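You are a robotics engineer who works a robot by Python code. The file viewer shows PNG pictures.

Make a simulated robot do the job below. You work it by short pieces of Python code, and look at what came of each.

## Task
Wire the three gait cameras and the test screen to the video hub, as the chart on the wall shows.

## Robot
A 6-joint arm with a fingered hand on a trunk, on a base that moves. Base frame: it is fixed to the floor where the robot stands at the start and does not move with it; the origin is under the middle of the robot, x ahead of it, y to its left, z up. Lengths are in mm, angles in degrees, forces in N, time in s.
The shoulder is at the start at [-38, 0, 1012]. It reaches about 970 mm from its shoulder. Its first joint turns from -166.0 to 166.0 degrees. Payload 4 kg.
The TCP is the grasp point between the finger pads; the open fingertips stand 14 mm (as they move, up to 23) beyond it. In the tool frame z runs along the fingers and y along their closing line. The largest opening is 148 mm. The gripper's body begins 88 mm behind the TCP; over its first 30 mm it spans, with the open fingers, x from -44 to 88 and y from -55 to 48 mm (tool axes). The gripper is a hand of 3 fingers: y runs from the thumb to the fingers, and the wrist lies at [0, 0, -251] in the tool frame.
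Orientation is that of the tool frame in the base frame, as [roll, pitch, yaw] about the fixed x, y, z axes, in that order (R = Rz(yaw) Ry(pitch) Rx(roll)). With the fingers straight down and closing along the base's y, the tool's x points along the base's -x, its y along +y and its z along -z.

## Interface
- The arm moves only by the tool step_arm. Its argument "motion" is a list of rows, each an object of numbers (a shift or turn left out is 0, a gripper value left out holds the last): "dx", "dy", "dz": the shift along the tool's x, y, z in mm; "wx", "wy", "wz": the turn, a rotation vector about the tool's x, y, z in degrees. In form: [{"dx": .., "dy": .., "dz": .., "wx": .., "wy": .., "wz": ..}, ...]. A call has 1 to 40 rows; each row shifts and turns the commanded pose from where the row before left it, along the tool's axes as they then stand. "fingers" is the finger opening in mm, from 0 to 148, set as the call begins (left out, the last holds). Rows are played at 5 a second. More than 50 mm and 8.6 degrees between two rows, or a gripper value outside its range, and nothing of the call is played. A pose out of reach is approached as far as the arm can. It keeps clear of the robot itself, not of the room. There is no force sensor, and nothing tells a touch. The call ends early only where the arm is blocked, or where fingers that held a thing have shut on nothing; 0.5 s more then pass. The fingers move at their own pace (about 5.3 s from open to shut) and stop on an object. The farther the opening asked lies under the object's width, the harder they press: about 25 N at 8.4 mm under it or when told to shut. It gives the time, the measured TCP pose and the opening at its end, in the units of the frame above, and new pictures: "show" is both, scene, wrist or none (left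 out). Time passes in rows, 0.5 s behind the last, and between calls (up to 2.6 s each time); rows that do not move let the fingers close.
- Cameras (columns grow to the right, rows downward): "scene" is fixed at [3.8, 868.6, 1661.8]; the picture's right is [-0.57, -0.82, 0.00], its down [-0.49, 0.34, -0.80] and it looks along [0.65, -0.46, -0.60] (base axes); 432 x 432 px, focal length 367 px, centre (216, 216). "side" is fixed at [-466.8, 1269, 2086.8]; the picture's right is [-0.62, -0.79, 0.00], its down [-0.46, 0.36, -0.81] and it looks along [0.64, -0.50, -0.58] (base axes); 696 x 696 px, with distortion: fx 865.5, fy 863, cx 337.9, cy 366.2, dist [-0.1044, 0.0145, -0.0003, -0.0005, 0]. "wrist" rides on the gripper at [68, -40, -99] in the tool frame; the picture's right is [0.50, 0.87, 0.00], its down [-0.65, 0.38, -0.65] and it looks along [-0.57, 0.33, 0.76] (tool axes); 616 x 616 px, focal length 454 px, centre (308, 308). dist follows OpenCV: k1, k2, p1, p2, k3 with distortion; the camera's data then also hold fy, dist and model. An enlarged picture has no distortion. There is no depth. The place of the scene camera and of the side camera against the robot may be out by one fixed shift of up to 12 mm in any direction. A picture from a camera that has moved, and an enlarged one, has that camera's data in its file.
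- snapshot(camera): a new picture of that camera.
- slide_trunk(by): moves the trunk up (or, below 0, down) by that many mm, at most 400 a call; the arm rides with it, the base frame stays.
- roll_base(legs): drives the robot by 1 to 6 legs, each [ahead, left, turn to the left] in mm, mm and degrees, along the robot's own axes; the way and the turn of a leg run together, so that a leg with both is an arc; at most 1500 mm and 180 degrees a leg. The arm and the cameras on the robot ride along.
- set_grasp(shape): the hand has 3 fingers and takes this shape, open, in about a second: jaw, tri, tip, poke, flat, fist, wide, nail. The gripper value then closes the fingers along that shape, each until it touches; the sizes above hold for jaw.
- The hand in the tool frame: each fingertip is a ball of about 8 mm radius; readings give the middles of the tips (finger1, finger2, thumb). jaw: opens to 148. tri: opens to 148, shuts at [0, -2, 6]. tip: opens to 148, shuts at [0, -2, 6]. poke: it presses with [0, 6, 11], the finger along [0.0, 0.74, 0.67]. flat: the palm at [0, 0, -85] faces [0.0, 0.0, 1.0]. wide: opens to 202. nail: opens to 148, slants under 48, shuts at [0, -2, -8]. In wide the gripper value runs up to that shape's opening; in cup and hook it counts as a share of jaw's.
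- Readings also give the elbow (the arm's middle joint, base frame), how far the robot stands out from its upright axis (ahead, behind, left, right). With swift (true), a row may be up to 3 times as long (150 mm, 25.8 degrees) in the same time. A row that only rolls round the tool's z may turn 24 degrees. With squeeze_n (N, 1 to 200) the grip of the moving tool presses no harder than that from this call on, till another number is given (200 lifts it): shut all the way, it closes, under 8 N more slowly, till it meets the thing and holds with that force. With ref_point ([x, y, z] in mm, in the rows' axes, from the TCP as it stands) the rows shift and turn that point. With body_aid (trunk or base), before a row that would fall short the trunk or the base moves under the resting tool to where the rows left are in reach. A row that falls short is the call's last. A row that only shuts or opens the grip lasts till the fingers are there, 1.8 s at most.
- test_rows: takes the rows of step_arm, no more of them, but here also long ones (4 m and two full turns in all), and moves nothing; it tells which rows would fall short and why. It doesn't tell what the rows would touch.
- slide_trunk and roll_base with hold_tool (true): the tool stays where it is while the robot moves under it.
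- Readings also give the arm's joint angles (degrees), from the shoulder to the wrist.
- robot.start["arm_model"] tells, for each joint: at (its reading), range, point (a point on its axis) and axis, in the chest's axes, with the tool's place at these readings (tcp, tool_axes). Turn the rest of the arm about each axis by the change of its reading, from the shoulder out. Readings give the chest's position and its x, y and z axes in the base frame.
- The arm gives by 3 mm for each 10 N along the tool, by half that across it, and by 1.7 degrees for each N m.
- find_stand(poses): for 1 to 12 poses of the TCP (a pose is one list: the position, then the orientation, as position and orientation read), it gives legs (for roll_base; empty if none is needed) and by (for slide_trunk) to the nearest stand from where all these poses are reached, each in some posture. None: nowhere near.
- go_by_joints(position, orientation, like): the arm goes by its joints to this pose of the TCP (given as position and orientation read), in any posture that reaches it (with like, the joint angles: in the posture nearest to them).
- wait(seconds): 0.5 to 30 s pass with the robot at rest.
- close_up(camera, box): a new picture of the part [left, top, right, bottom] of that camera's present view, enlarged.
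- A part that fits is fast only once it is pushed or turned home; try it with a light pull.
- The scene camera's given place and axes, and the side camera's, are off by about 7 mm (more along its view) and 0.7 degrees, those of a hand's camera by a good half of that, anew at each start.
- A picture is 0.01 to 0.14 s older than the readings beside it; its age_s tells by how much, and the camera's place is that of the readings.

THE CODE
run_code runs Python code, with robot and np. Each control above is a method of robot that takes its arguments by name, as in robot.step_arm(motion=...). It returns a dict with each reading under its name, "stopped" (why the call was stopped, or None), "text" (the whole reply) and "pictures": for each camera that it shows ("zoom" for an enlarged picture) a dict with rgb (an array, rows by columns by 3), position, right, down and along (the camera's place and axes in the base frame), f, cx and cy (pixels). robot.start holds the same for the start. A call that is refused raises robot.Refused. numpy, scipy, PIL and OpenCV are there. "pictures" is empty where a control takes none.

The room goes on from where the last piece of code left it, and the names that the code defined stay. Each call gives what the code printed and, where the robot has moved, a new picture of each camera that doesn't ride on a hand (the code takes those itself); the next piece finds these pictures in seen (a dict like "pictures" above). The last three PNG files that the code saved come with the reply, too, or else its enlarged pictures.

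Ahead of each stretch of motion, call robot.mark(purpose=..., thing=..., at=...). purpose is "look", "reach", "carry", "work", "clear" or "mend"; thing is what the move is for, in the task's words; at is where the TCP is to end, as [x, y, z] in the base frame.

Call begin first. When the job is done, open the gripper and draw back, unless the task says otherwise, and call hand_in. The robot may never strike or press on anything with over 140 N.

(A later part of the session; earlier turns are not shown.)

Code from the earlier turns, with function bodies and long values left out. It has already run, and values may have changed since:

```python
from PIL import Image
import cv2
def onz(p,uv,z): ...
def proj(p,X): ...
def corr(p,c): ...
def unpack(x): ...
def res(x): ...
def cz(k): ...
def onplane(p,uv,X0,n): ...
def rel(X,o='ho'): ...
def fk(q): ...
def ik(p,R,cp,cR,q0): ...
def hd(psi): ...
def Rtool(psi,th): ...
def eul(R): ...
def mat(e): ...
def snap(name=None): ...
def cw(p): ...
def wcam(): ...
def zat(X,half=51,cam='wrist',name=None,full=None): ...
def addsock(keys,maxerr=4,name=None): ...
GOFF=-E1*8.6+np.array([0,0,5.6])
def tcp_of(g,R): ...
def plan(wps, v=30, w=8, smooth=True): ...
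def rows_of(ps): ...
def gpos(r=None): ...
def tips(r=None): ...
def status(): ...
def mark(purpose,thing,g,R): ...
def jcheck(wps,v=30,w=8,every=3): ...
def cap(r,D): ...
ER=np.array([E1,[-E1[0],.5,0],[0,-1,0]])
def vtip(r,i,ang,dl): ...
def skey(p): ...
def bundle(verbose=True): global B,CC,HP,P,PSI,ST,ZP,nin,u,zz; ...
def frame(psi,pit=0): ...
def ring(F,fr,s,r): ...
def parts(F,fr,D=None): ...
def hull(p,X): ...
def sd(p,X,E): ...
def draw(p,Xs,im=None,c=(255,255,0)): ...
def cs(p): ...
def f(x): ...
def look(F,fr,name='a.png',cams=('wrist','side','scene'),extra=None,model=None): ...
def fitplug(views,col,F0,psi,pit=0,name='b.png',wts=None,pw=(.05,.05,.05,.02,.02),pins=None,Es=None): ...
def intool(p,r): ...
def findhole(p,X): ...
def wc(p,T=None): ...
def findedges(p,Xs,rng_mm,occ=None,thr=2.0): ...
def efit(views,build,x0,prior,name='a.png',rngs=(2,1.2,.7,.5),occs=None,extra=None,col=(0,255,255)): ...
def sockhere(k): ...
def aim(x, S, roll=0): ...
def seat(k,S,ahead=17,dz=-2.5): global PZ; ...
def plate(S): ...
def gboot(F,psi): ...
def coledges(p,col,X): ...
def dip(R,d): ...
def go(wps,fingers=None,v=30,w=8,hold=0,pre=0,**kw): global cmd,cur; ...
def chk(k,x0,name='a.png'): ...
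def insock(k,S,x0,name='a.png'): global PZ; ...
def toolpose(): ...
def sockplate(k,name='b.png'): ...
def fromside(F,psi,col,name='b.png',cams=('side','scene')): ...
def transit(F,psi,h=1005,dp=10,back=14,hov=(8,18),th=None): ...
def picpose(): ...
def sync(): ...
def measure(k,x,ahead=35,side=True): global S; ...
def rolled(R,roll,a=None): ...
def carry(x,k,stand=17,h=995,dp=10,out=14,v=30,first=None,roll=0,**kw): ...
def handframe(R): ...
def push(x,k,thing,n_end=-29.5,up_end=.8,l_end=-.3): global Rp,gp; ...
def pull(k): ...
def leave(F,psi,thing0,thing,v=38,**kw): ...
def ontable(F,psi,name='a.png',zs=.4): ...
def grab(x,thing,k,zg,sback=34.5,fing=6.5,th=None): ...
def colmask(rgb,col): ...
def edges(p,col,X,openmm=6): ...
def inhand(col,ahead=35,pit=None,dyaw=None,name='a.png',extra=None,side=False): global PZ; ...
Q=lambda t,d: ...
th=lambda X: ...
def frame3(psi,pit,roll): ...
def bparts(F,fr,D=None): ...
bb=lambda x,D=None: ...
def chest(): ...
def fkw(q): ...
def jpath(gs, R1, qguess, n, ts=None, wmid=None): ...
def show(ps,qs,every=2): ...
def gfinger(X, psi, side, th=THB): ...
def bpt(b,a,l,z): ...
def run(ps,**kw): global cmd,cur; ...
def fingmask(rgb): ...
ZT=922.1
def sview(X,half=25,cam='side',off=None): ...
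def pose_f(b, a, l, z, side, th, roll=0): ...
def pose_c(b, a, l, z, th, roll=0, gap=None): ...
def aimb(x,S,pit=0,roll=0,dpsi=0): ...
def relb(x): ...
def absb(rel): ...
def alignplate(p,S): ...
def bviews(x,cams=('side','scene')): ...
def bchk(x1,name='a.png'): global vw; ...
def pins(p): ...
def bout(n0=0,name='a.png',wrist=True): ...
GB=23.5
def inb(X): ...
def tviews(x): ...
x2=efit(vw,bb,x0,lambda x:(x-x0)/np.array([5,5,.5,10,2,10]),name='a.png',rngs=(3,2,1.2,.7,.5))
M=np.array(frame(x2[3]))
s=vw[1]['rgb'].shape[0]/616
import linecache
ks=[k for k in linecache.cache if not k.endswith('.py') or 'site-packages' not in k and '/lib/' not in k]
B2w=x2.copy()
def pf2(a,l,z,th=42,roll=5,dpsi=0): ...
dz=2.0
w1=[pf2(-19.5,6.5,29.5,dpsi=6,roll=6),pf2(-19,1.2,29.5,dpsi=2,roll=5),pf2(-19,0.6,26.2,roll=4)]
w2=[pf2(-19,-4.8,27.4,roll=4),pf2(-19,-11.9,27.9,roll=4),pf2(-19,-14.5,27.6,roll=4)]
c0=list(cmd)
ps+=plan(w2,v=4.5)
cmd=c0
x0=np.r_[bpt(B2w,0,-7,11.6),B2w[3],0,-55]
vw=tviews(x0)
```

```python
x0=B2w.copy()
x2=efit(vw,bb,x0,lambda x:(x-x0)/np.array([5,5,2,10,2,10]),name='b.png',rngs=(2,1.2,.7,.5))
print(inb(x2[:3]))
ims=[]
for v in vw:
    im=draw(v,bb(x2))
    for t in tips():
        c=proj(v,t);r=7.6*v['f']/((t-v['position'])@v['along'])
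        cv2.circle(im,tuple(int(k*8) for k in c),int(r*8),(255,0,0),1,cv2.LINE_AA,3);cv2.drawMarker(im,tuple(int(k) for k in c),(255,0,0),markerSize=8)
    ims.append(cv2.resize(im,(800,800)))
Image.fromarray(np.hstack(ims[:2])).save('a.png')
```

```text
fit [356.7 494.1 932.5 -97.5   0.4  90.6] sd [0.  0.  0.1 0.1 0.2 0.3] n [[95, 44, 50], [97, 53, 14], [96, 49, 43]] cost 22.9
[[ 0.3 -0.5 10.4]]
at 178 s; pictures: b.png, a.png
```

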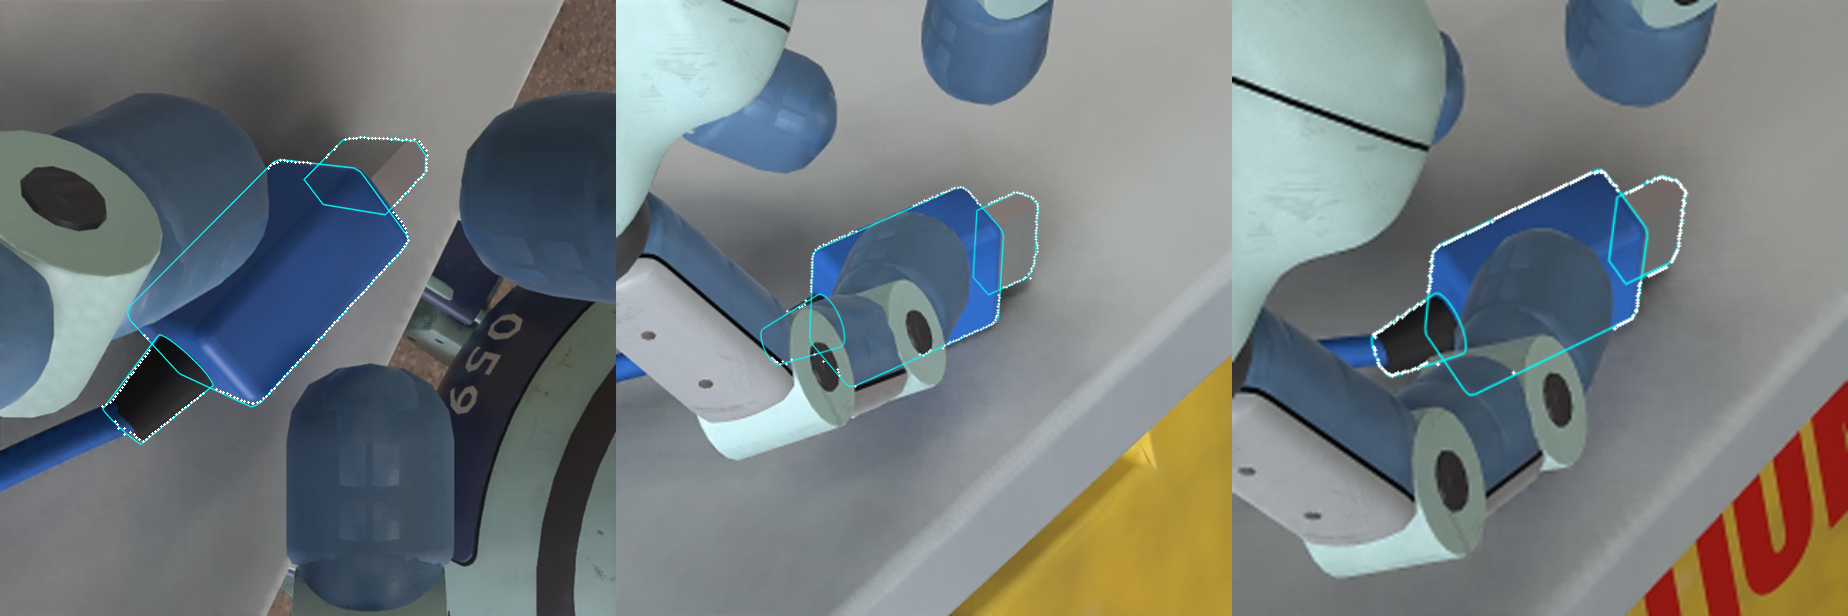

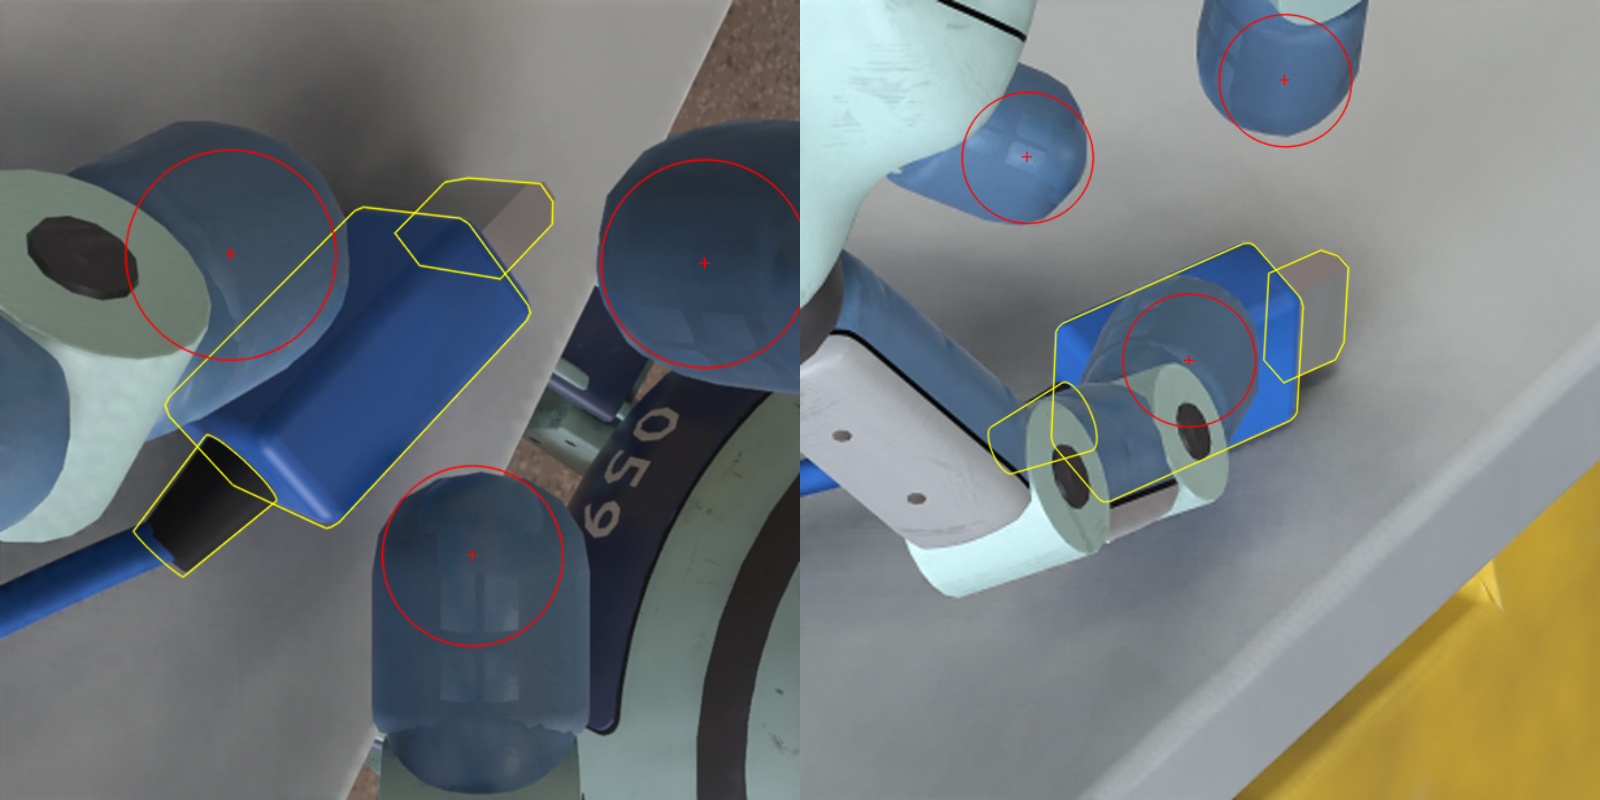

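```python
B2w=x2.copy();fr2=np.array(frame(B2w[3]));dz=1.7
w1=[pf2(-18.5,-7,29.3,roll=4),pf2(-18.5,-0.5,29,roll=4),pf2(-18.5,0,24.2,roll=4)]
w2=[pf2(-18.5,-6.5,24.7,roll=4),pf2(-18.5,-12,25,roll=4),pf2(-18.5,-18.5,24.2,roll=4)]
ps=[(tcp_of(g,R),R) for g,R in w1];ps+=ps[-1:];c0=list(cmd);cmd=list(ps[-1]);ps+=plan(w2,v=4.5);cmd=c0
mark('mend','blue lead, second plug',*w2[-1])
run(ps)
print(inb(tips()))
x0=np.r_[bpt(B2w,0,-8.5,11.4),B2w[3],0,-45]
vw=tviews(x0)
Image.fromarray(np.hstack([cv2.resize(draw(v,bb(x0)),(616,616)) for v in vw])).save('a.png')
```

```text
t 180.0 stopped None G [358.4 513.9 948.9] pos-cmd [ 1.1  1.9 -1.1] rot-cmd [-0.  -0.1 -0.1]
   gap 22.8 tips [[16.6, 10.2, 6.2], [-20.5, 9.8, 6.9], [0.2, -20.1, 5.8]] q [-32.1, 3.0, 0.0, 98.8, 145.2, -99.9, 27.8]
[[  1.4  -2.9  45.1]
 [-22.1 -19.4  21.7]
 [-20.6  16.6  27.1]]
at 180 s; pictures: scene, side, a.png
```

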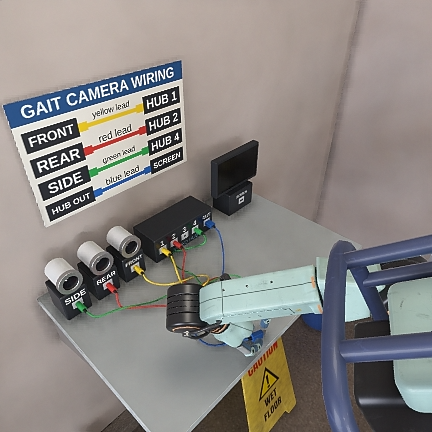

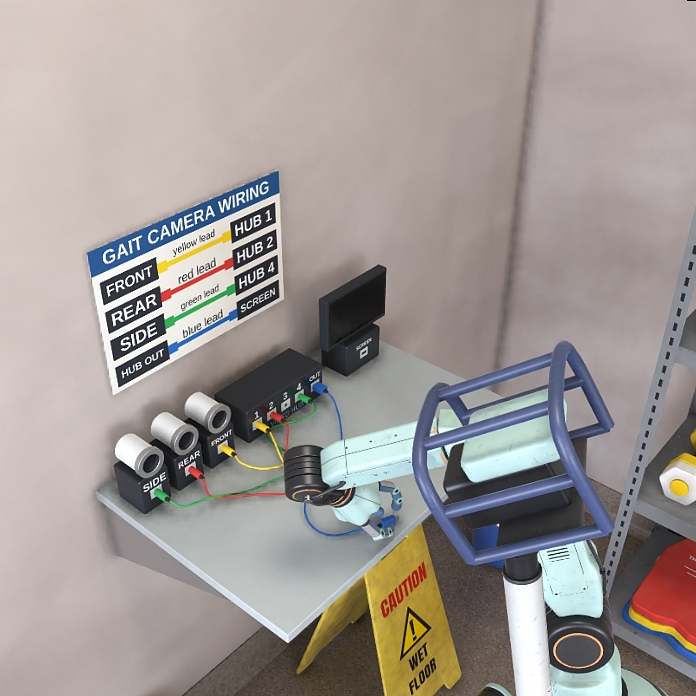

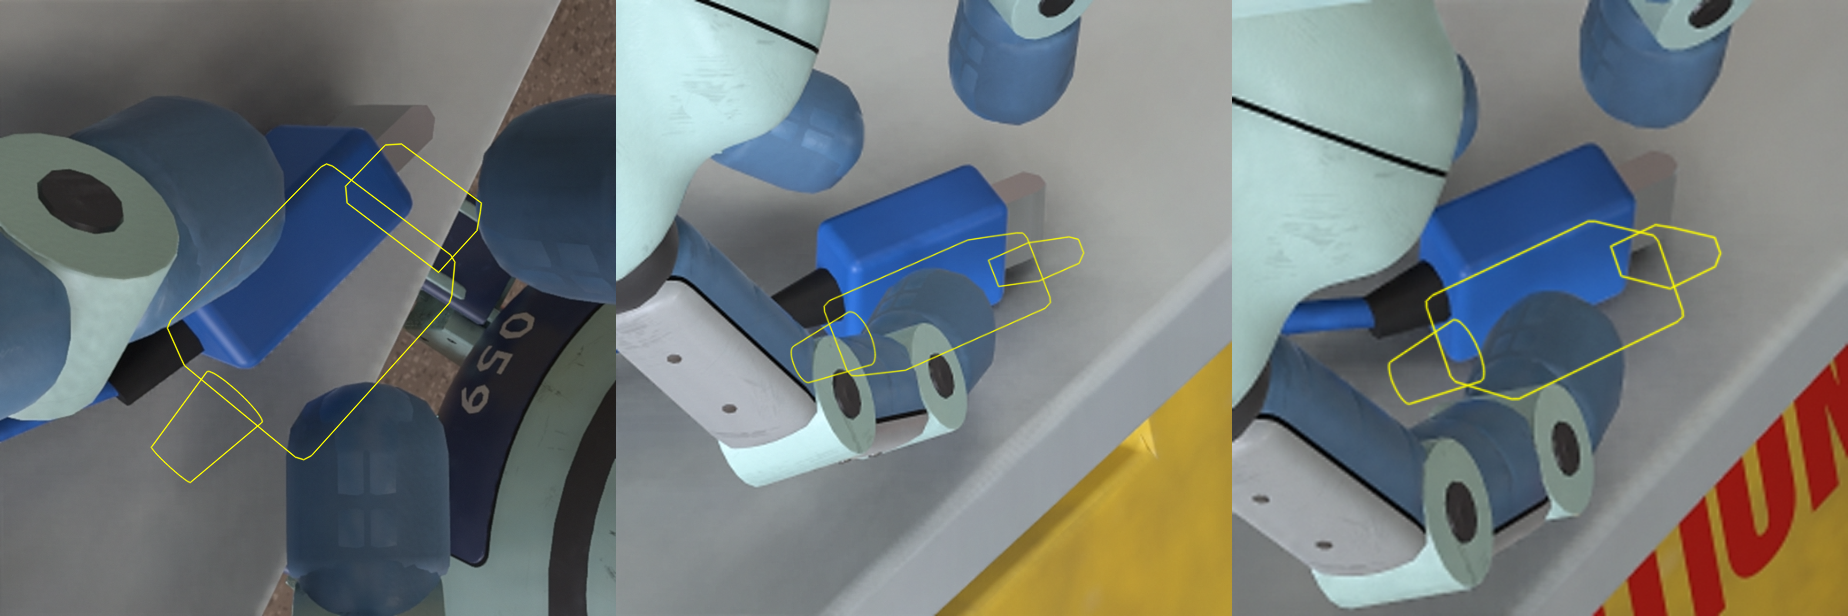

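```python
x0=np.r_[bpt(B2w,0,1.5,10.4),B2w[3],0,90]
x2=efit(vw,bb,x0,lambda x:(x-x0)/np.array([5,5,2,10,2,10]),name='b.png',rngs=(3,2,1.2,.7,.5))
print(inb(x2[:3]))
B2w=x2.copy();fr2=np.array(frame(B2w[3]));print(inb(tips()))
```

```text
fit [357.4 492.1 932.4 -99.8   0.   89.5] sd [0.  0.1 0.1 0.1 0.2 0.4] n [[68, 34, 31], [99, 52, 20], [115, 52, 43]] cost 23.9
[[ 1.9  0.9 10.3]]
[[ -0.3  -3.8  45.1]
 [-23.2 -21.2  21.7]
 [-23.2  14.7  27.1]]
at 180 s; pictures: b.png
```

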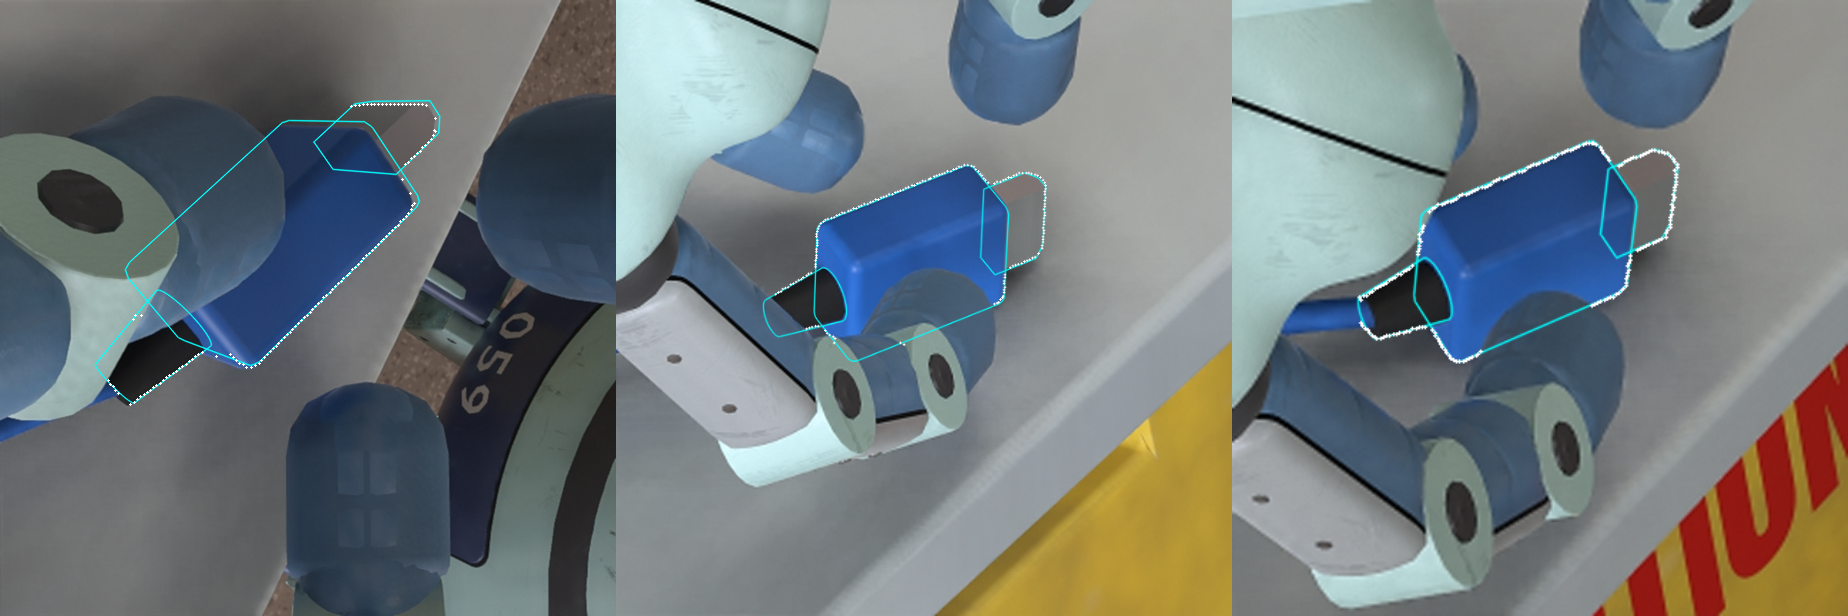

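```python
dz=1.7
wps=[pf2(-14.5,l,z,roll=3) for l,z in((-14.5,19.5),(-11,21),(-5,24),(1,24.8),(8,23.8))]
mark('mend','blue lead, second plug',*wps[-1])
ps=plan(wps[:1],v=6,w=4);c0=list(cmd);cmd=list(ps[-1]);ps+=plan(wps[1:],v=4.5);cmd=c0
run(ps)
print(inb(tips()))
x0=np.r_[bpt(B2w,0,16,6.3),B2w[3],0,0]
vw=tviews(x0)
Image.fromarray(np.hstack([cv2.resize(draw(v,bb(x0)),(616,616)) for v in vw])).save('a.png')
```

```text
t 182.1 stopped None G [384.8 502.4 948.5] pos-cmd [ 0.7  0.9 -0.8] rot-cmd [-0.   0.1 -0.2]
   gap 23.1 tips [[16.6, 10.2, 6.2], [-17.8, 9.9, 6.6], [0.2, -20.1, 5.8]] q [-27.5, 5.9, 0.0, 94.1, 145.5, -100.2, 24.4]
[[  6.4  23.7  44.7]
 [-15.6   7.9  23.5]
 [-15.6  42.8  26.3]]
at 182 s; pictures: scene, side, a.png
```

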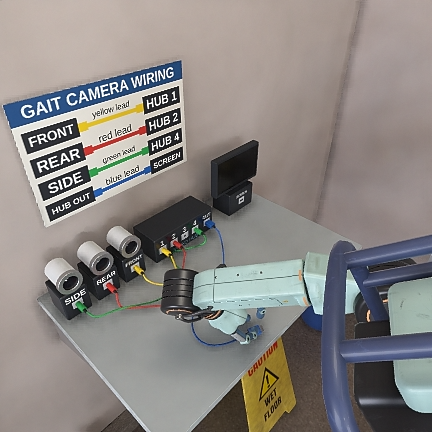

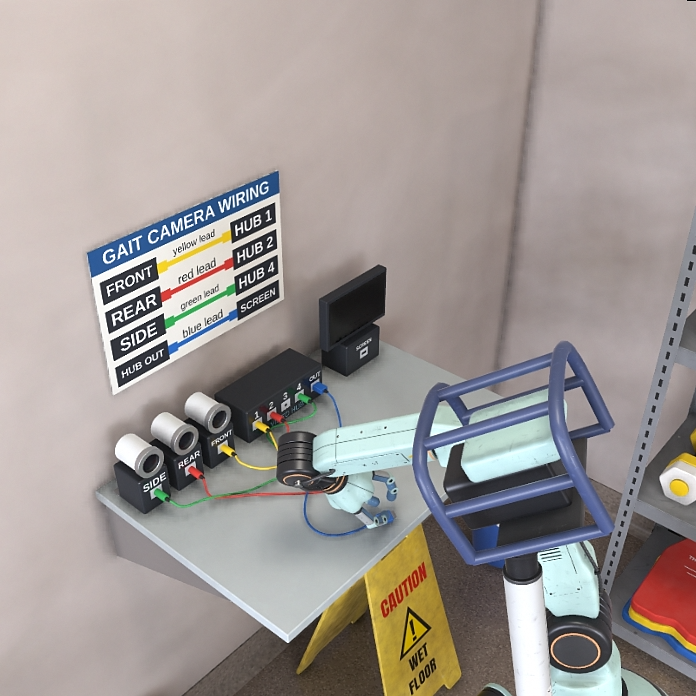

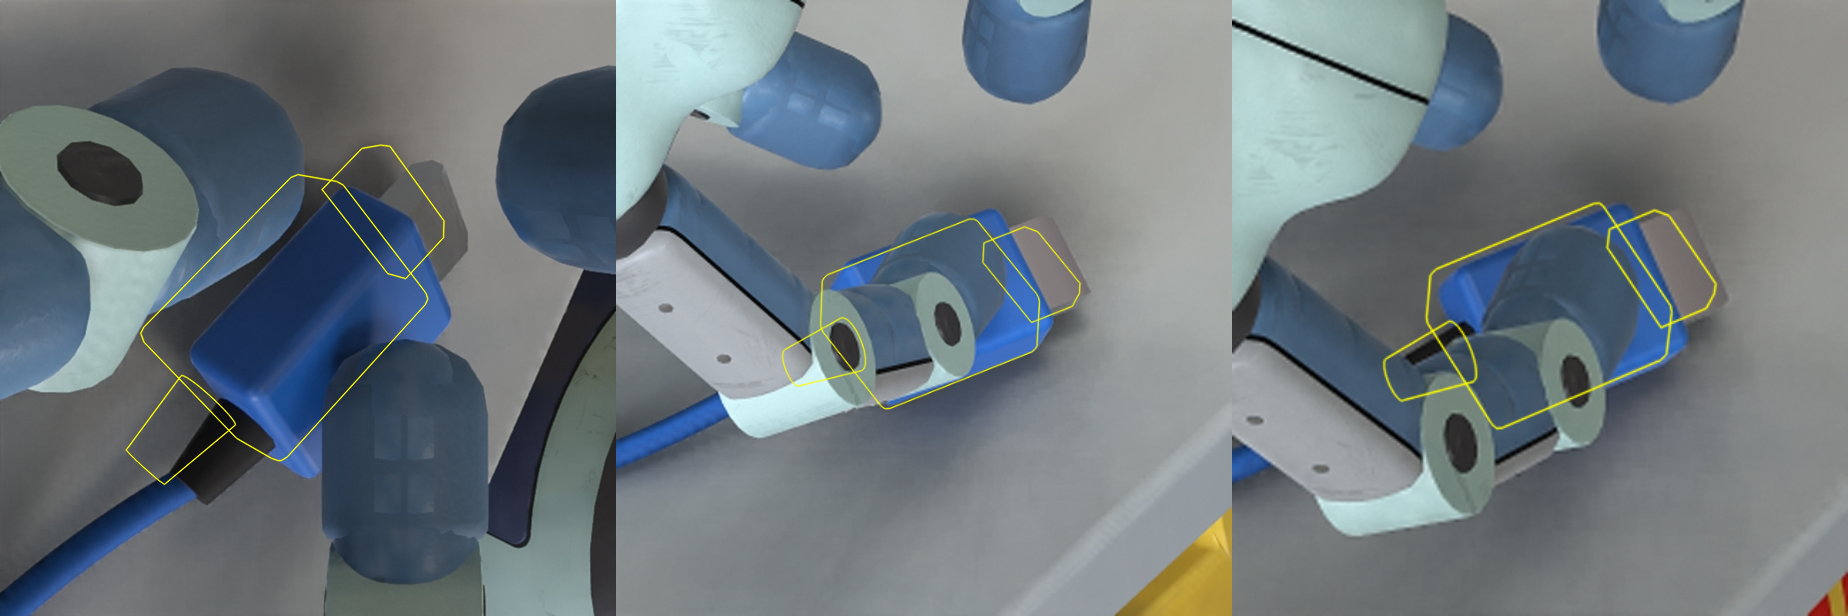

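```python
x0=np.r_[bpt(B2w,0,12,10),B2w[3]+3,0,28]
x2=efit(vw,bb,x0,lambda x:(x-x0)/np.array([5,5,2,10,4,10]),name='b.png',rngs=(3,2,1.2,.7,.5))
M=np.array(frame3(*x2[3:]));print(inb(x2[:3]),inb(x2[:3]-27.5*M[0]));print('tips in plug',(tips()-x2[:3])@M.T)
print('lowest',bb(x2)[0][:,2].min()-ZT)
z=zat(np.array([430,560,925]),half=60,cam='side',name='c.png')
```

```text
fit [370.  489.8 932.3 -99.7  -1.3  21.8] sd [0.  0.1 0.1 0.1 0.2 0.5] n [[86, 36, 50], [99, 54, 21], [102, 56, 15]] cost 27.0
[[ 0.2 12.8 10.2]] [[-27.3  12.7  10.8]]
tips in plug [[  5.5  22.9  28.2]
 [-16.1   0.3  13.9]
 [-16.   33.7   3.5]]
lowest 1.4286873004526797
at 182 s; pictures: b.png, c.png
```

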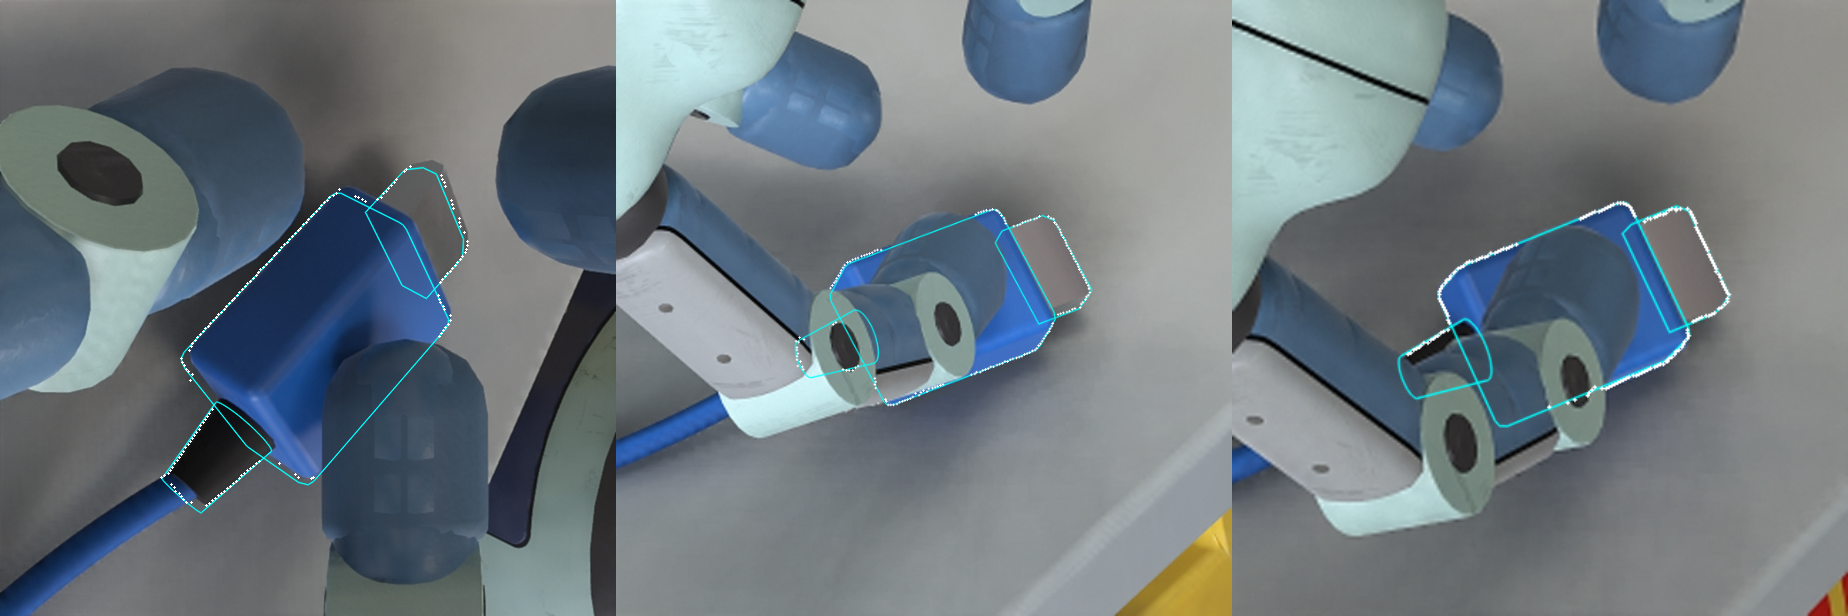

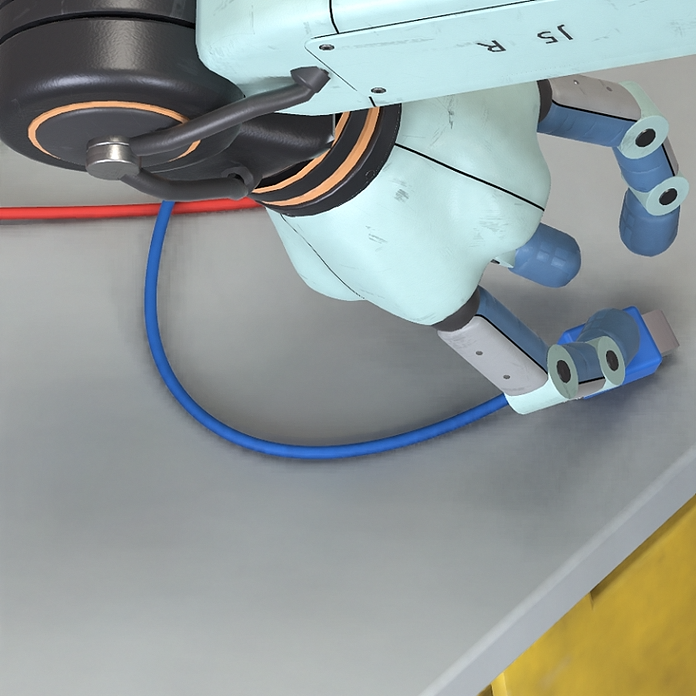

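```python
dz=1.2
wps=[pf2(-16.5,8.5,19.3,43,2),pf2(-18,4,18.8,44,1),pf2(-19.5,0.4,17.8,45.5,0),pf2(-20.5,-2.2,15,47,0),pf2(-20.5,-3,11.5,49,1)]
mark('reach','blue lead, second plug',*wps[-1])
run([(tcp_of(g,R),R) for g,R in wps])
print(inb(tips()))
x0=np.r_[bpt(B2w,0,16,6.5),B2w[3],0,3]
vw=tviews(x0)
Image.fromarray(np.hstack([cv2.resize(draw(v,bb(x0)),(616,616)) for v in vw])).save('a.png')
```

```text
t 183.7 stopped None G [375.7 510.2 933.8] pos-cmd [ 1.4  0.7 -2.2] rot-cmd [ 0.1  0.2 -0.1]
   gap 23.2 tips [[16.6, 10.2, 6.2], [-18.0, 9.7, 5.7], [0.2, -20.1, 5.8]] q [-29.8, 10.5, 0.0, 93.6, 144.1, -104.6, 26.5]
[[ -2.   14.1  32.5]
 [-22.3  -2.4   9.8]
 [-21.6  32.5  10.9]]
at 184 s; pictures: scene, side, a.png
```

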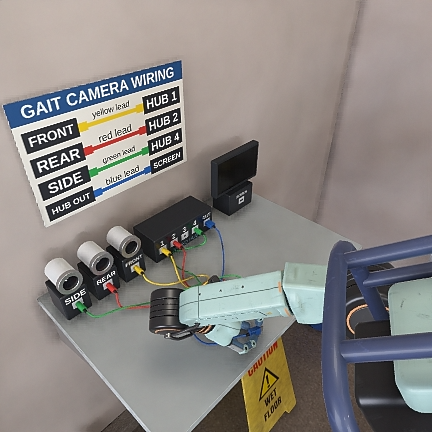

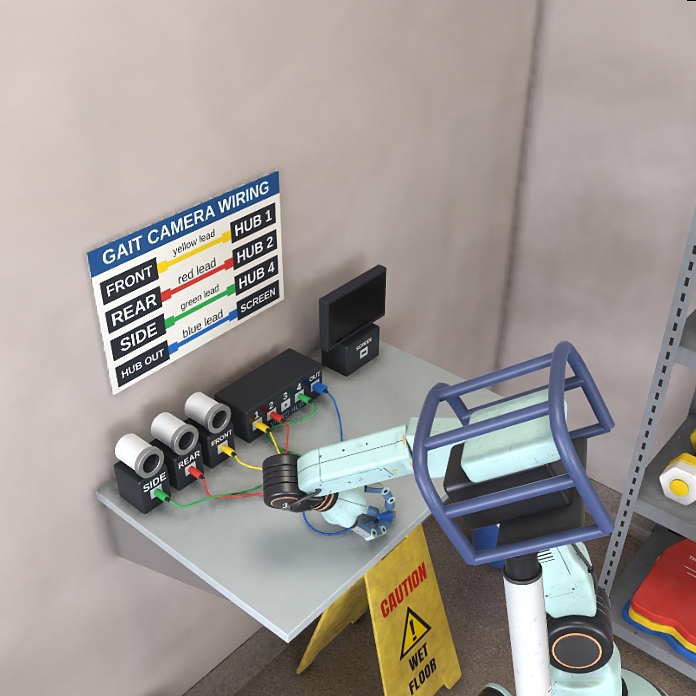

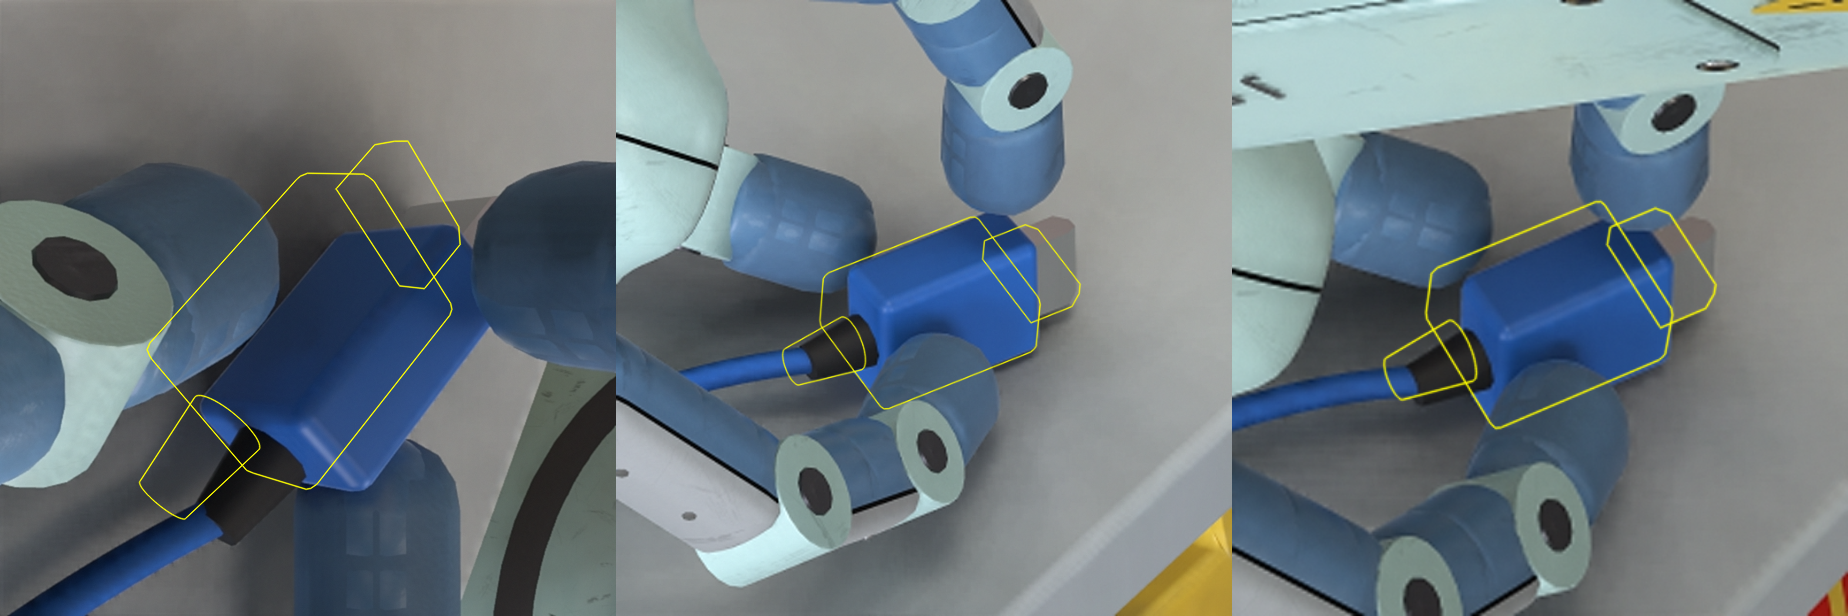

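```python
x0=np.r_[bpt(B2w,0,11,10.4),B2w[3],0,90]
x2=efit(vw,bb,x0,lambda x:(x-x0)/np.array([5,5,2,10,4,10]),name='b.png',rngs=(3,2,1.2,.7,.5))
print(inb(x2[:3]));B2w=x2.copy();fr2=np.array(frame(B2w[3]));print(inb(tips()))
```

```text
fit [369.6 489.8 932.9 -99.2   0.2  85.6] sd [0.  0.  0.1 0.1 0.2 0.4] n [[102, 23, 48], [103, 56, 42], [85, 52, 46]] cost 33.5
[[ 0.2 12.4 10.8]]
[[ -2.2   1.7  32.5]
 [-22.7 -14.6   9.8]
 [-21.6  20.3  10.9]]
at 184 s; pictures: b.png
```

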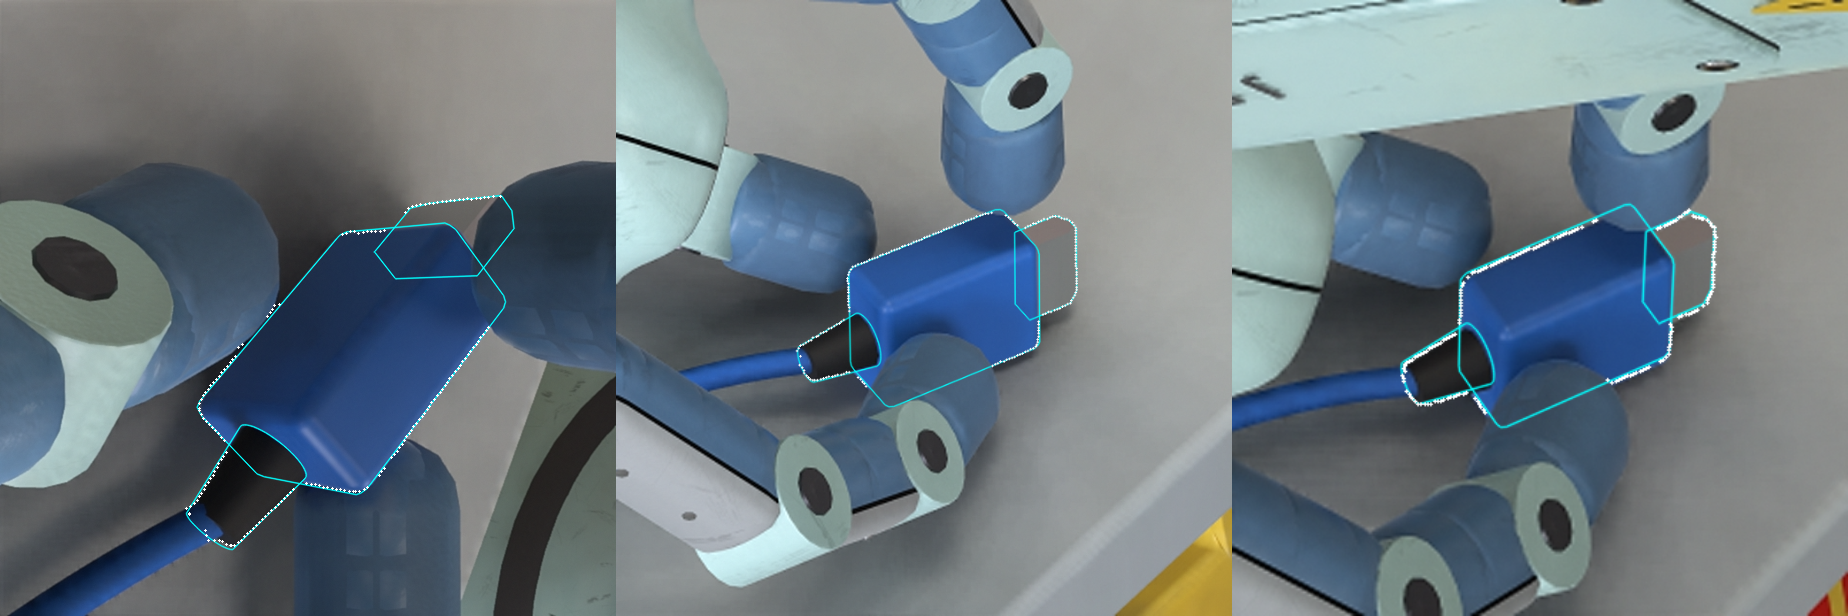

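```python
GB=20.;dz=1.6
def pth(a,l,z,dpsi=0,th=42,roll=0):
    R=rolled(Rtool(B2w[3]+dpsi,th),roll,hd(B2w[3]+dpsi));t=ER[2]*(GB/2+7.6)+[0,0,5.8]
    return bpt(B2w,a,l,z+dz)-R@t+R@GOFF,R
wps=[pth(-20,13.5,20,2,47),pth(-19,11,31,9,45),pth(-17,-2,32,17,43),pth(-16,-14,30,25),pth(-15,-17.5,24,31),pth(-15,-17.5,19.5,32)]
ps=[(tcp_of(g,R),R) for g,R in wps]
for a,R in ps:print(inb(a+(ER*(GB/2+7.6)+[0,0,5.8])@R.T).ravel())
print([round(np.linalg.norm([r['wx'],r['wy'],r['wz']]),1) for r in rows_of(ps)])
mark('mend','blue lead, second plug',*wps[-1])
run(ps,fingers=GB)
print(inb(tips()))
x0=B2w.copy();vw=tviews(x0)
x2=efit(vw,bb,x0,lambda x:(x-x0)/np.array([5,5,2,10,4,10]),name='a.png',rngs=(3,2,1.2,.7,.5));print(inb(x2[:3]))
```

```text
[ -1.5  -1.1  40.9 -18.9 -17.   21.6 -20.   13.5  21.6]
[  1.8  -1.1  51.3 -14.2 -19.1  32.6 -19.   11.   32.6]
[  5.9 -10.9  51.6  -8.1 -31.2  33.6 -17.   -2.   33.6]
[  8.2 -19.5  49.3  -3.1 -41.6  31.6 -16.  -14.   31.6]
[  9.7 -20.5  43.3   0.7 -43.6  25.6 -15.  -17.5  25.6]
[  9.7 -20.   38.8   1.2 -43.4  21.1 -15.  -17.5  21.1]
[np.float64(3.4), np.float64(7.3), np.float64(8.2), np.float64(8.1), np.float64(6.0), np.float64(1.0)]
t 185.4 stopped None G [342.1 502.7 941.3] pos-cmd [ 1.4  1.3 -2.2] rot-cmd [-0.2 -0.1 -0.1]
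   gap 20.2 tips [[14.8, 9.0, 6.3], [-15.3, 9.1, 6.2], [-0.6, -17.6, 5.4]] q [-39.3, -7.6, 0.0, 114.8, 135.2, -88.2, 10.6]
[[  8.5 -19.1  36.1]
 [  0.1 -42.2  18.7]
 [-16.8 -16.9  18.8]]
fit [368.5 491.1 933.7 -98.9   0.3  89.1] sd [0.1 0.1 0.1 0.1 0.4 0.3] n [[140, 29, 35], [50, 0, 42], [0, 2, 9]] cost 16.0
[[-1.1 -1.3 11.6]]
at 185 s; pictures: scene, side, a.png
```

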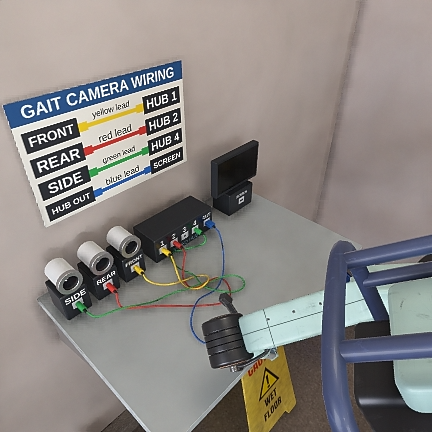

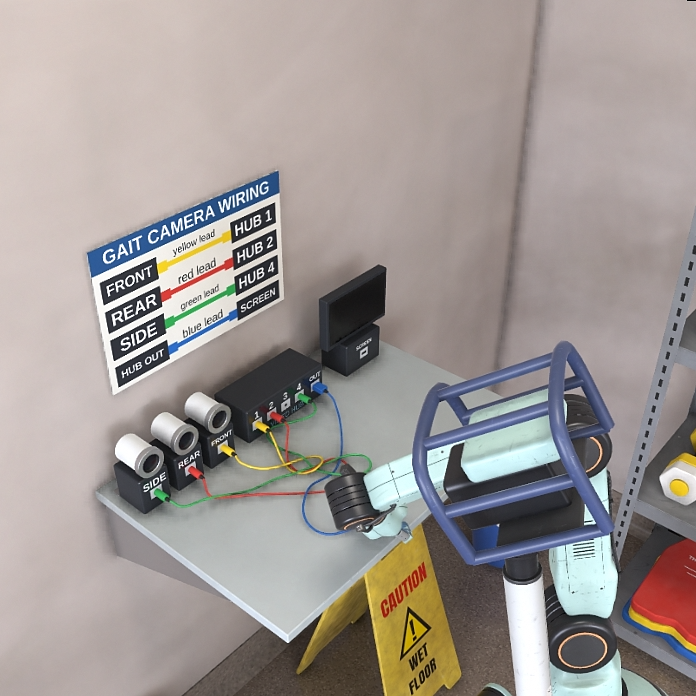

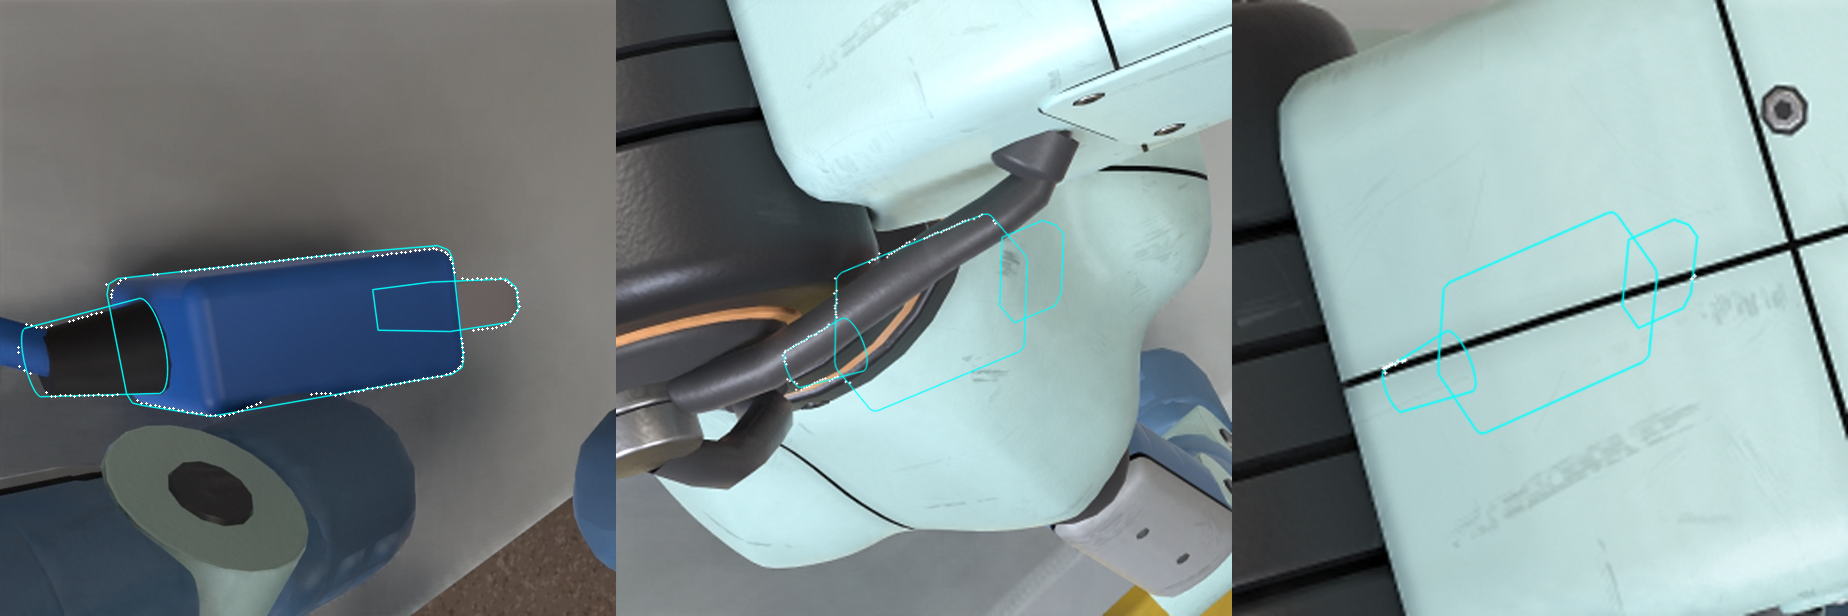

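```python
B2w[:3]=bpt(B2w,-0.7,-1,10.3)
wps=[pth(-15,l,z,y) for l,z,y in((-13,20.3,32),(-9,22.2,32),(-4.5,24.1,32),(0,24.8,31),(4,24.6,28),(7,24,25))]
mark('mend','blue lead, second plug',*wps[-1])
run([(tcp_of(g,R),R) for g,R in wps])
print(inb(tips()))
x0=np.r_[bpt(B2w,0,12,10),B2w[3],0,30];vw=tviews(x0)
Image.fromarray(np.hstack([cv2.resize(draw(v,bb(x0)),(616,616)) for v in vw[:2]])).save('a.png')
```

```text
t 187.0 stopped None G [365.5 500.3 946. ] pos-cmd [ 2.1  0.2 -2. ] rot-cmd [-0.2  0.1 -0.2]
   gap 20.2 tips [[14.8, 9.0, 6.3], [-15.3, 9.1, 6.2], [-0.6, -17.6, 5.4]] q [-34.7, -3.5, 0.0, 108.1, 137.4, -90.5, 10.7]
[[  9.    3.2  40.7]
 [ -2.2 -18.7  23.4]
 [-15.9   8.5  23.5]]
at 187 s; pictures: scene, side, a.png
```

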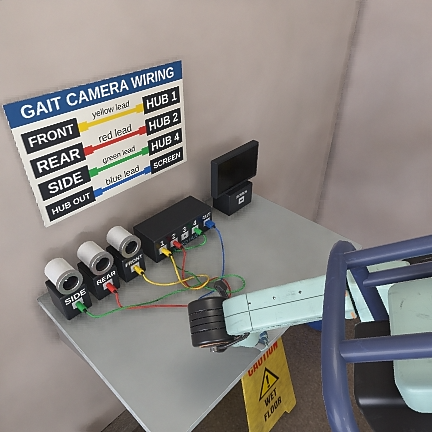

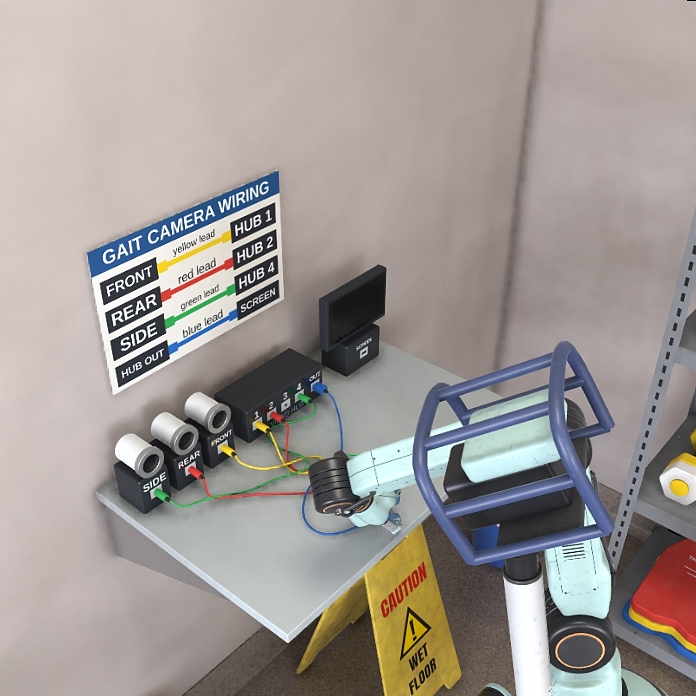

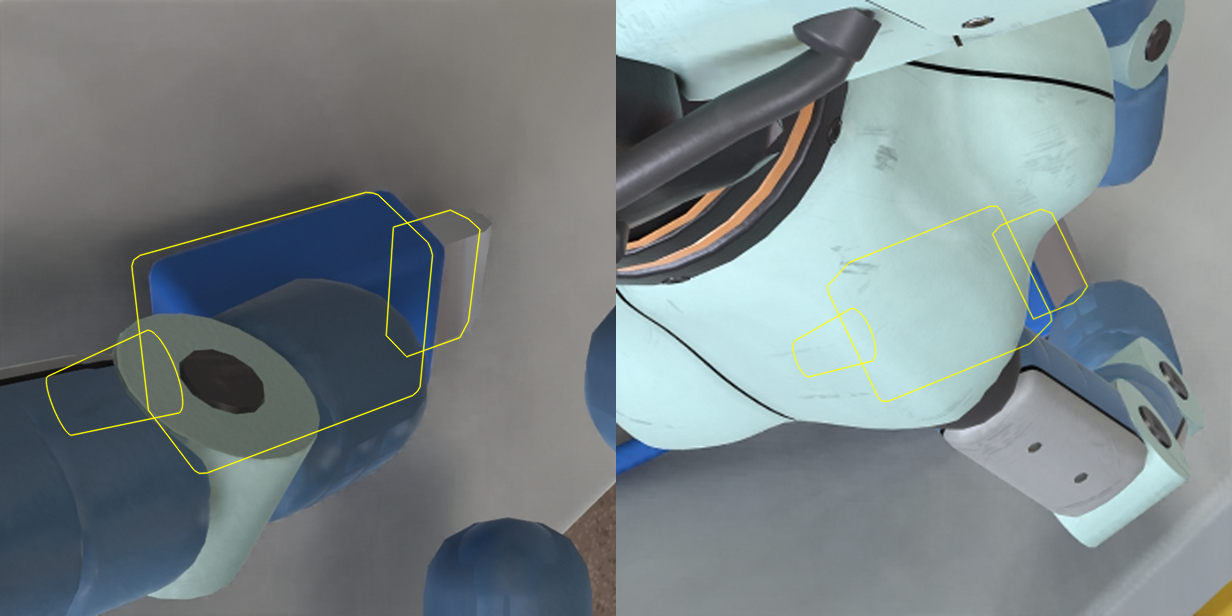

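```python
dz=1.7
wps=[pth(a,l,z,y) for a,l,z,y in((-15.5,11,22.7,19),(-16.5,15.5,21,12),(-17.5,20,19.8,5),(-18.5,24.5,19.3,0))]
mark('reach','blue lead, second plug',*wps[-1])
run([(tcp_of(g,R),R) for g,R in wps])
print(inb(tips()))
x0=np.r_[bpt(B2w,1,17,6.5),B2w[3],0,0];vw=tviews(x0)
Image.fromarray(np.hstack([cv2.resize(draw(v,bb(x0)),(616,616)) for v in vw])).save('a.png')
x2=efit(vw,bb,x0,lambda x:(x-x0)/np.array([5,5,2,10,4,10]),name='b.png',rngs=(3,2,1.2,.7,.5))
M=np.array(frame3(*x2[3:]));print(inb(x2[:3]),inb(x2[:3]-27.5*M[0]));print('tips in plug',(tips()-x2[:3])@M.T)
```

```text
t 188.2 stopped None G [380.7 508.6 940.6] pos-cmd [-0.1  1.1 -2.8] rot-cmd [ 0.3  0.1 -0.2]
   gap 20.2 tips [[14.8, 9.0, 6.3], [-15.3, 9.1, 6.2], [0.3, -16.5, 5.2]] q [-27.4, 7.1, 0.0, 93.1, 147.3, -100.9, 22.3]
[[  0.2   8.6  35.2]
 [-19.4  -6.5  18. ]
 [-19.4  23.4  19.2]]
fit [384.9 487.1 927.6 -98.6  -0.2   2.7] sd [0.  0.  0.1 0.2 0.2 0.9] n [[104, 53, 6], [69, 50, 6], [82, 35, 44]] cost 20.2
[[ 0.9 16.6  5.5]] [[-26.6  16.3   5.6]]
tips in plug [[ -0.9  -6.6  30. ]
 [-20.5 -22.3  13.5]
 [-20.3   7.7  13.2]]
at 188 s; pictures: scene, side, a.png, b.png
```

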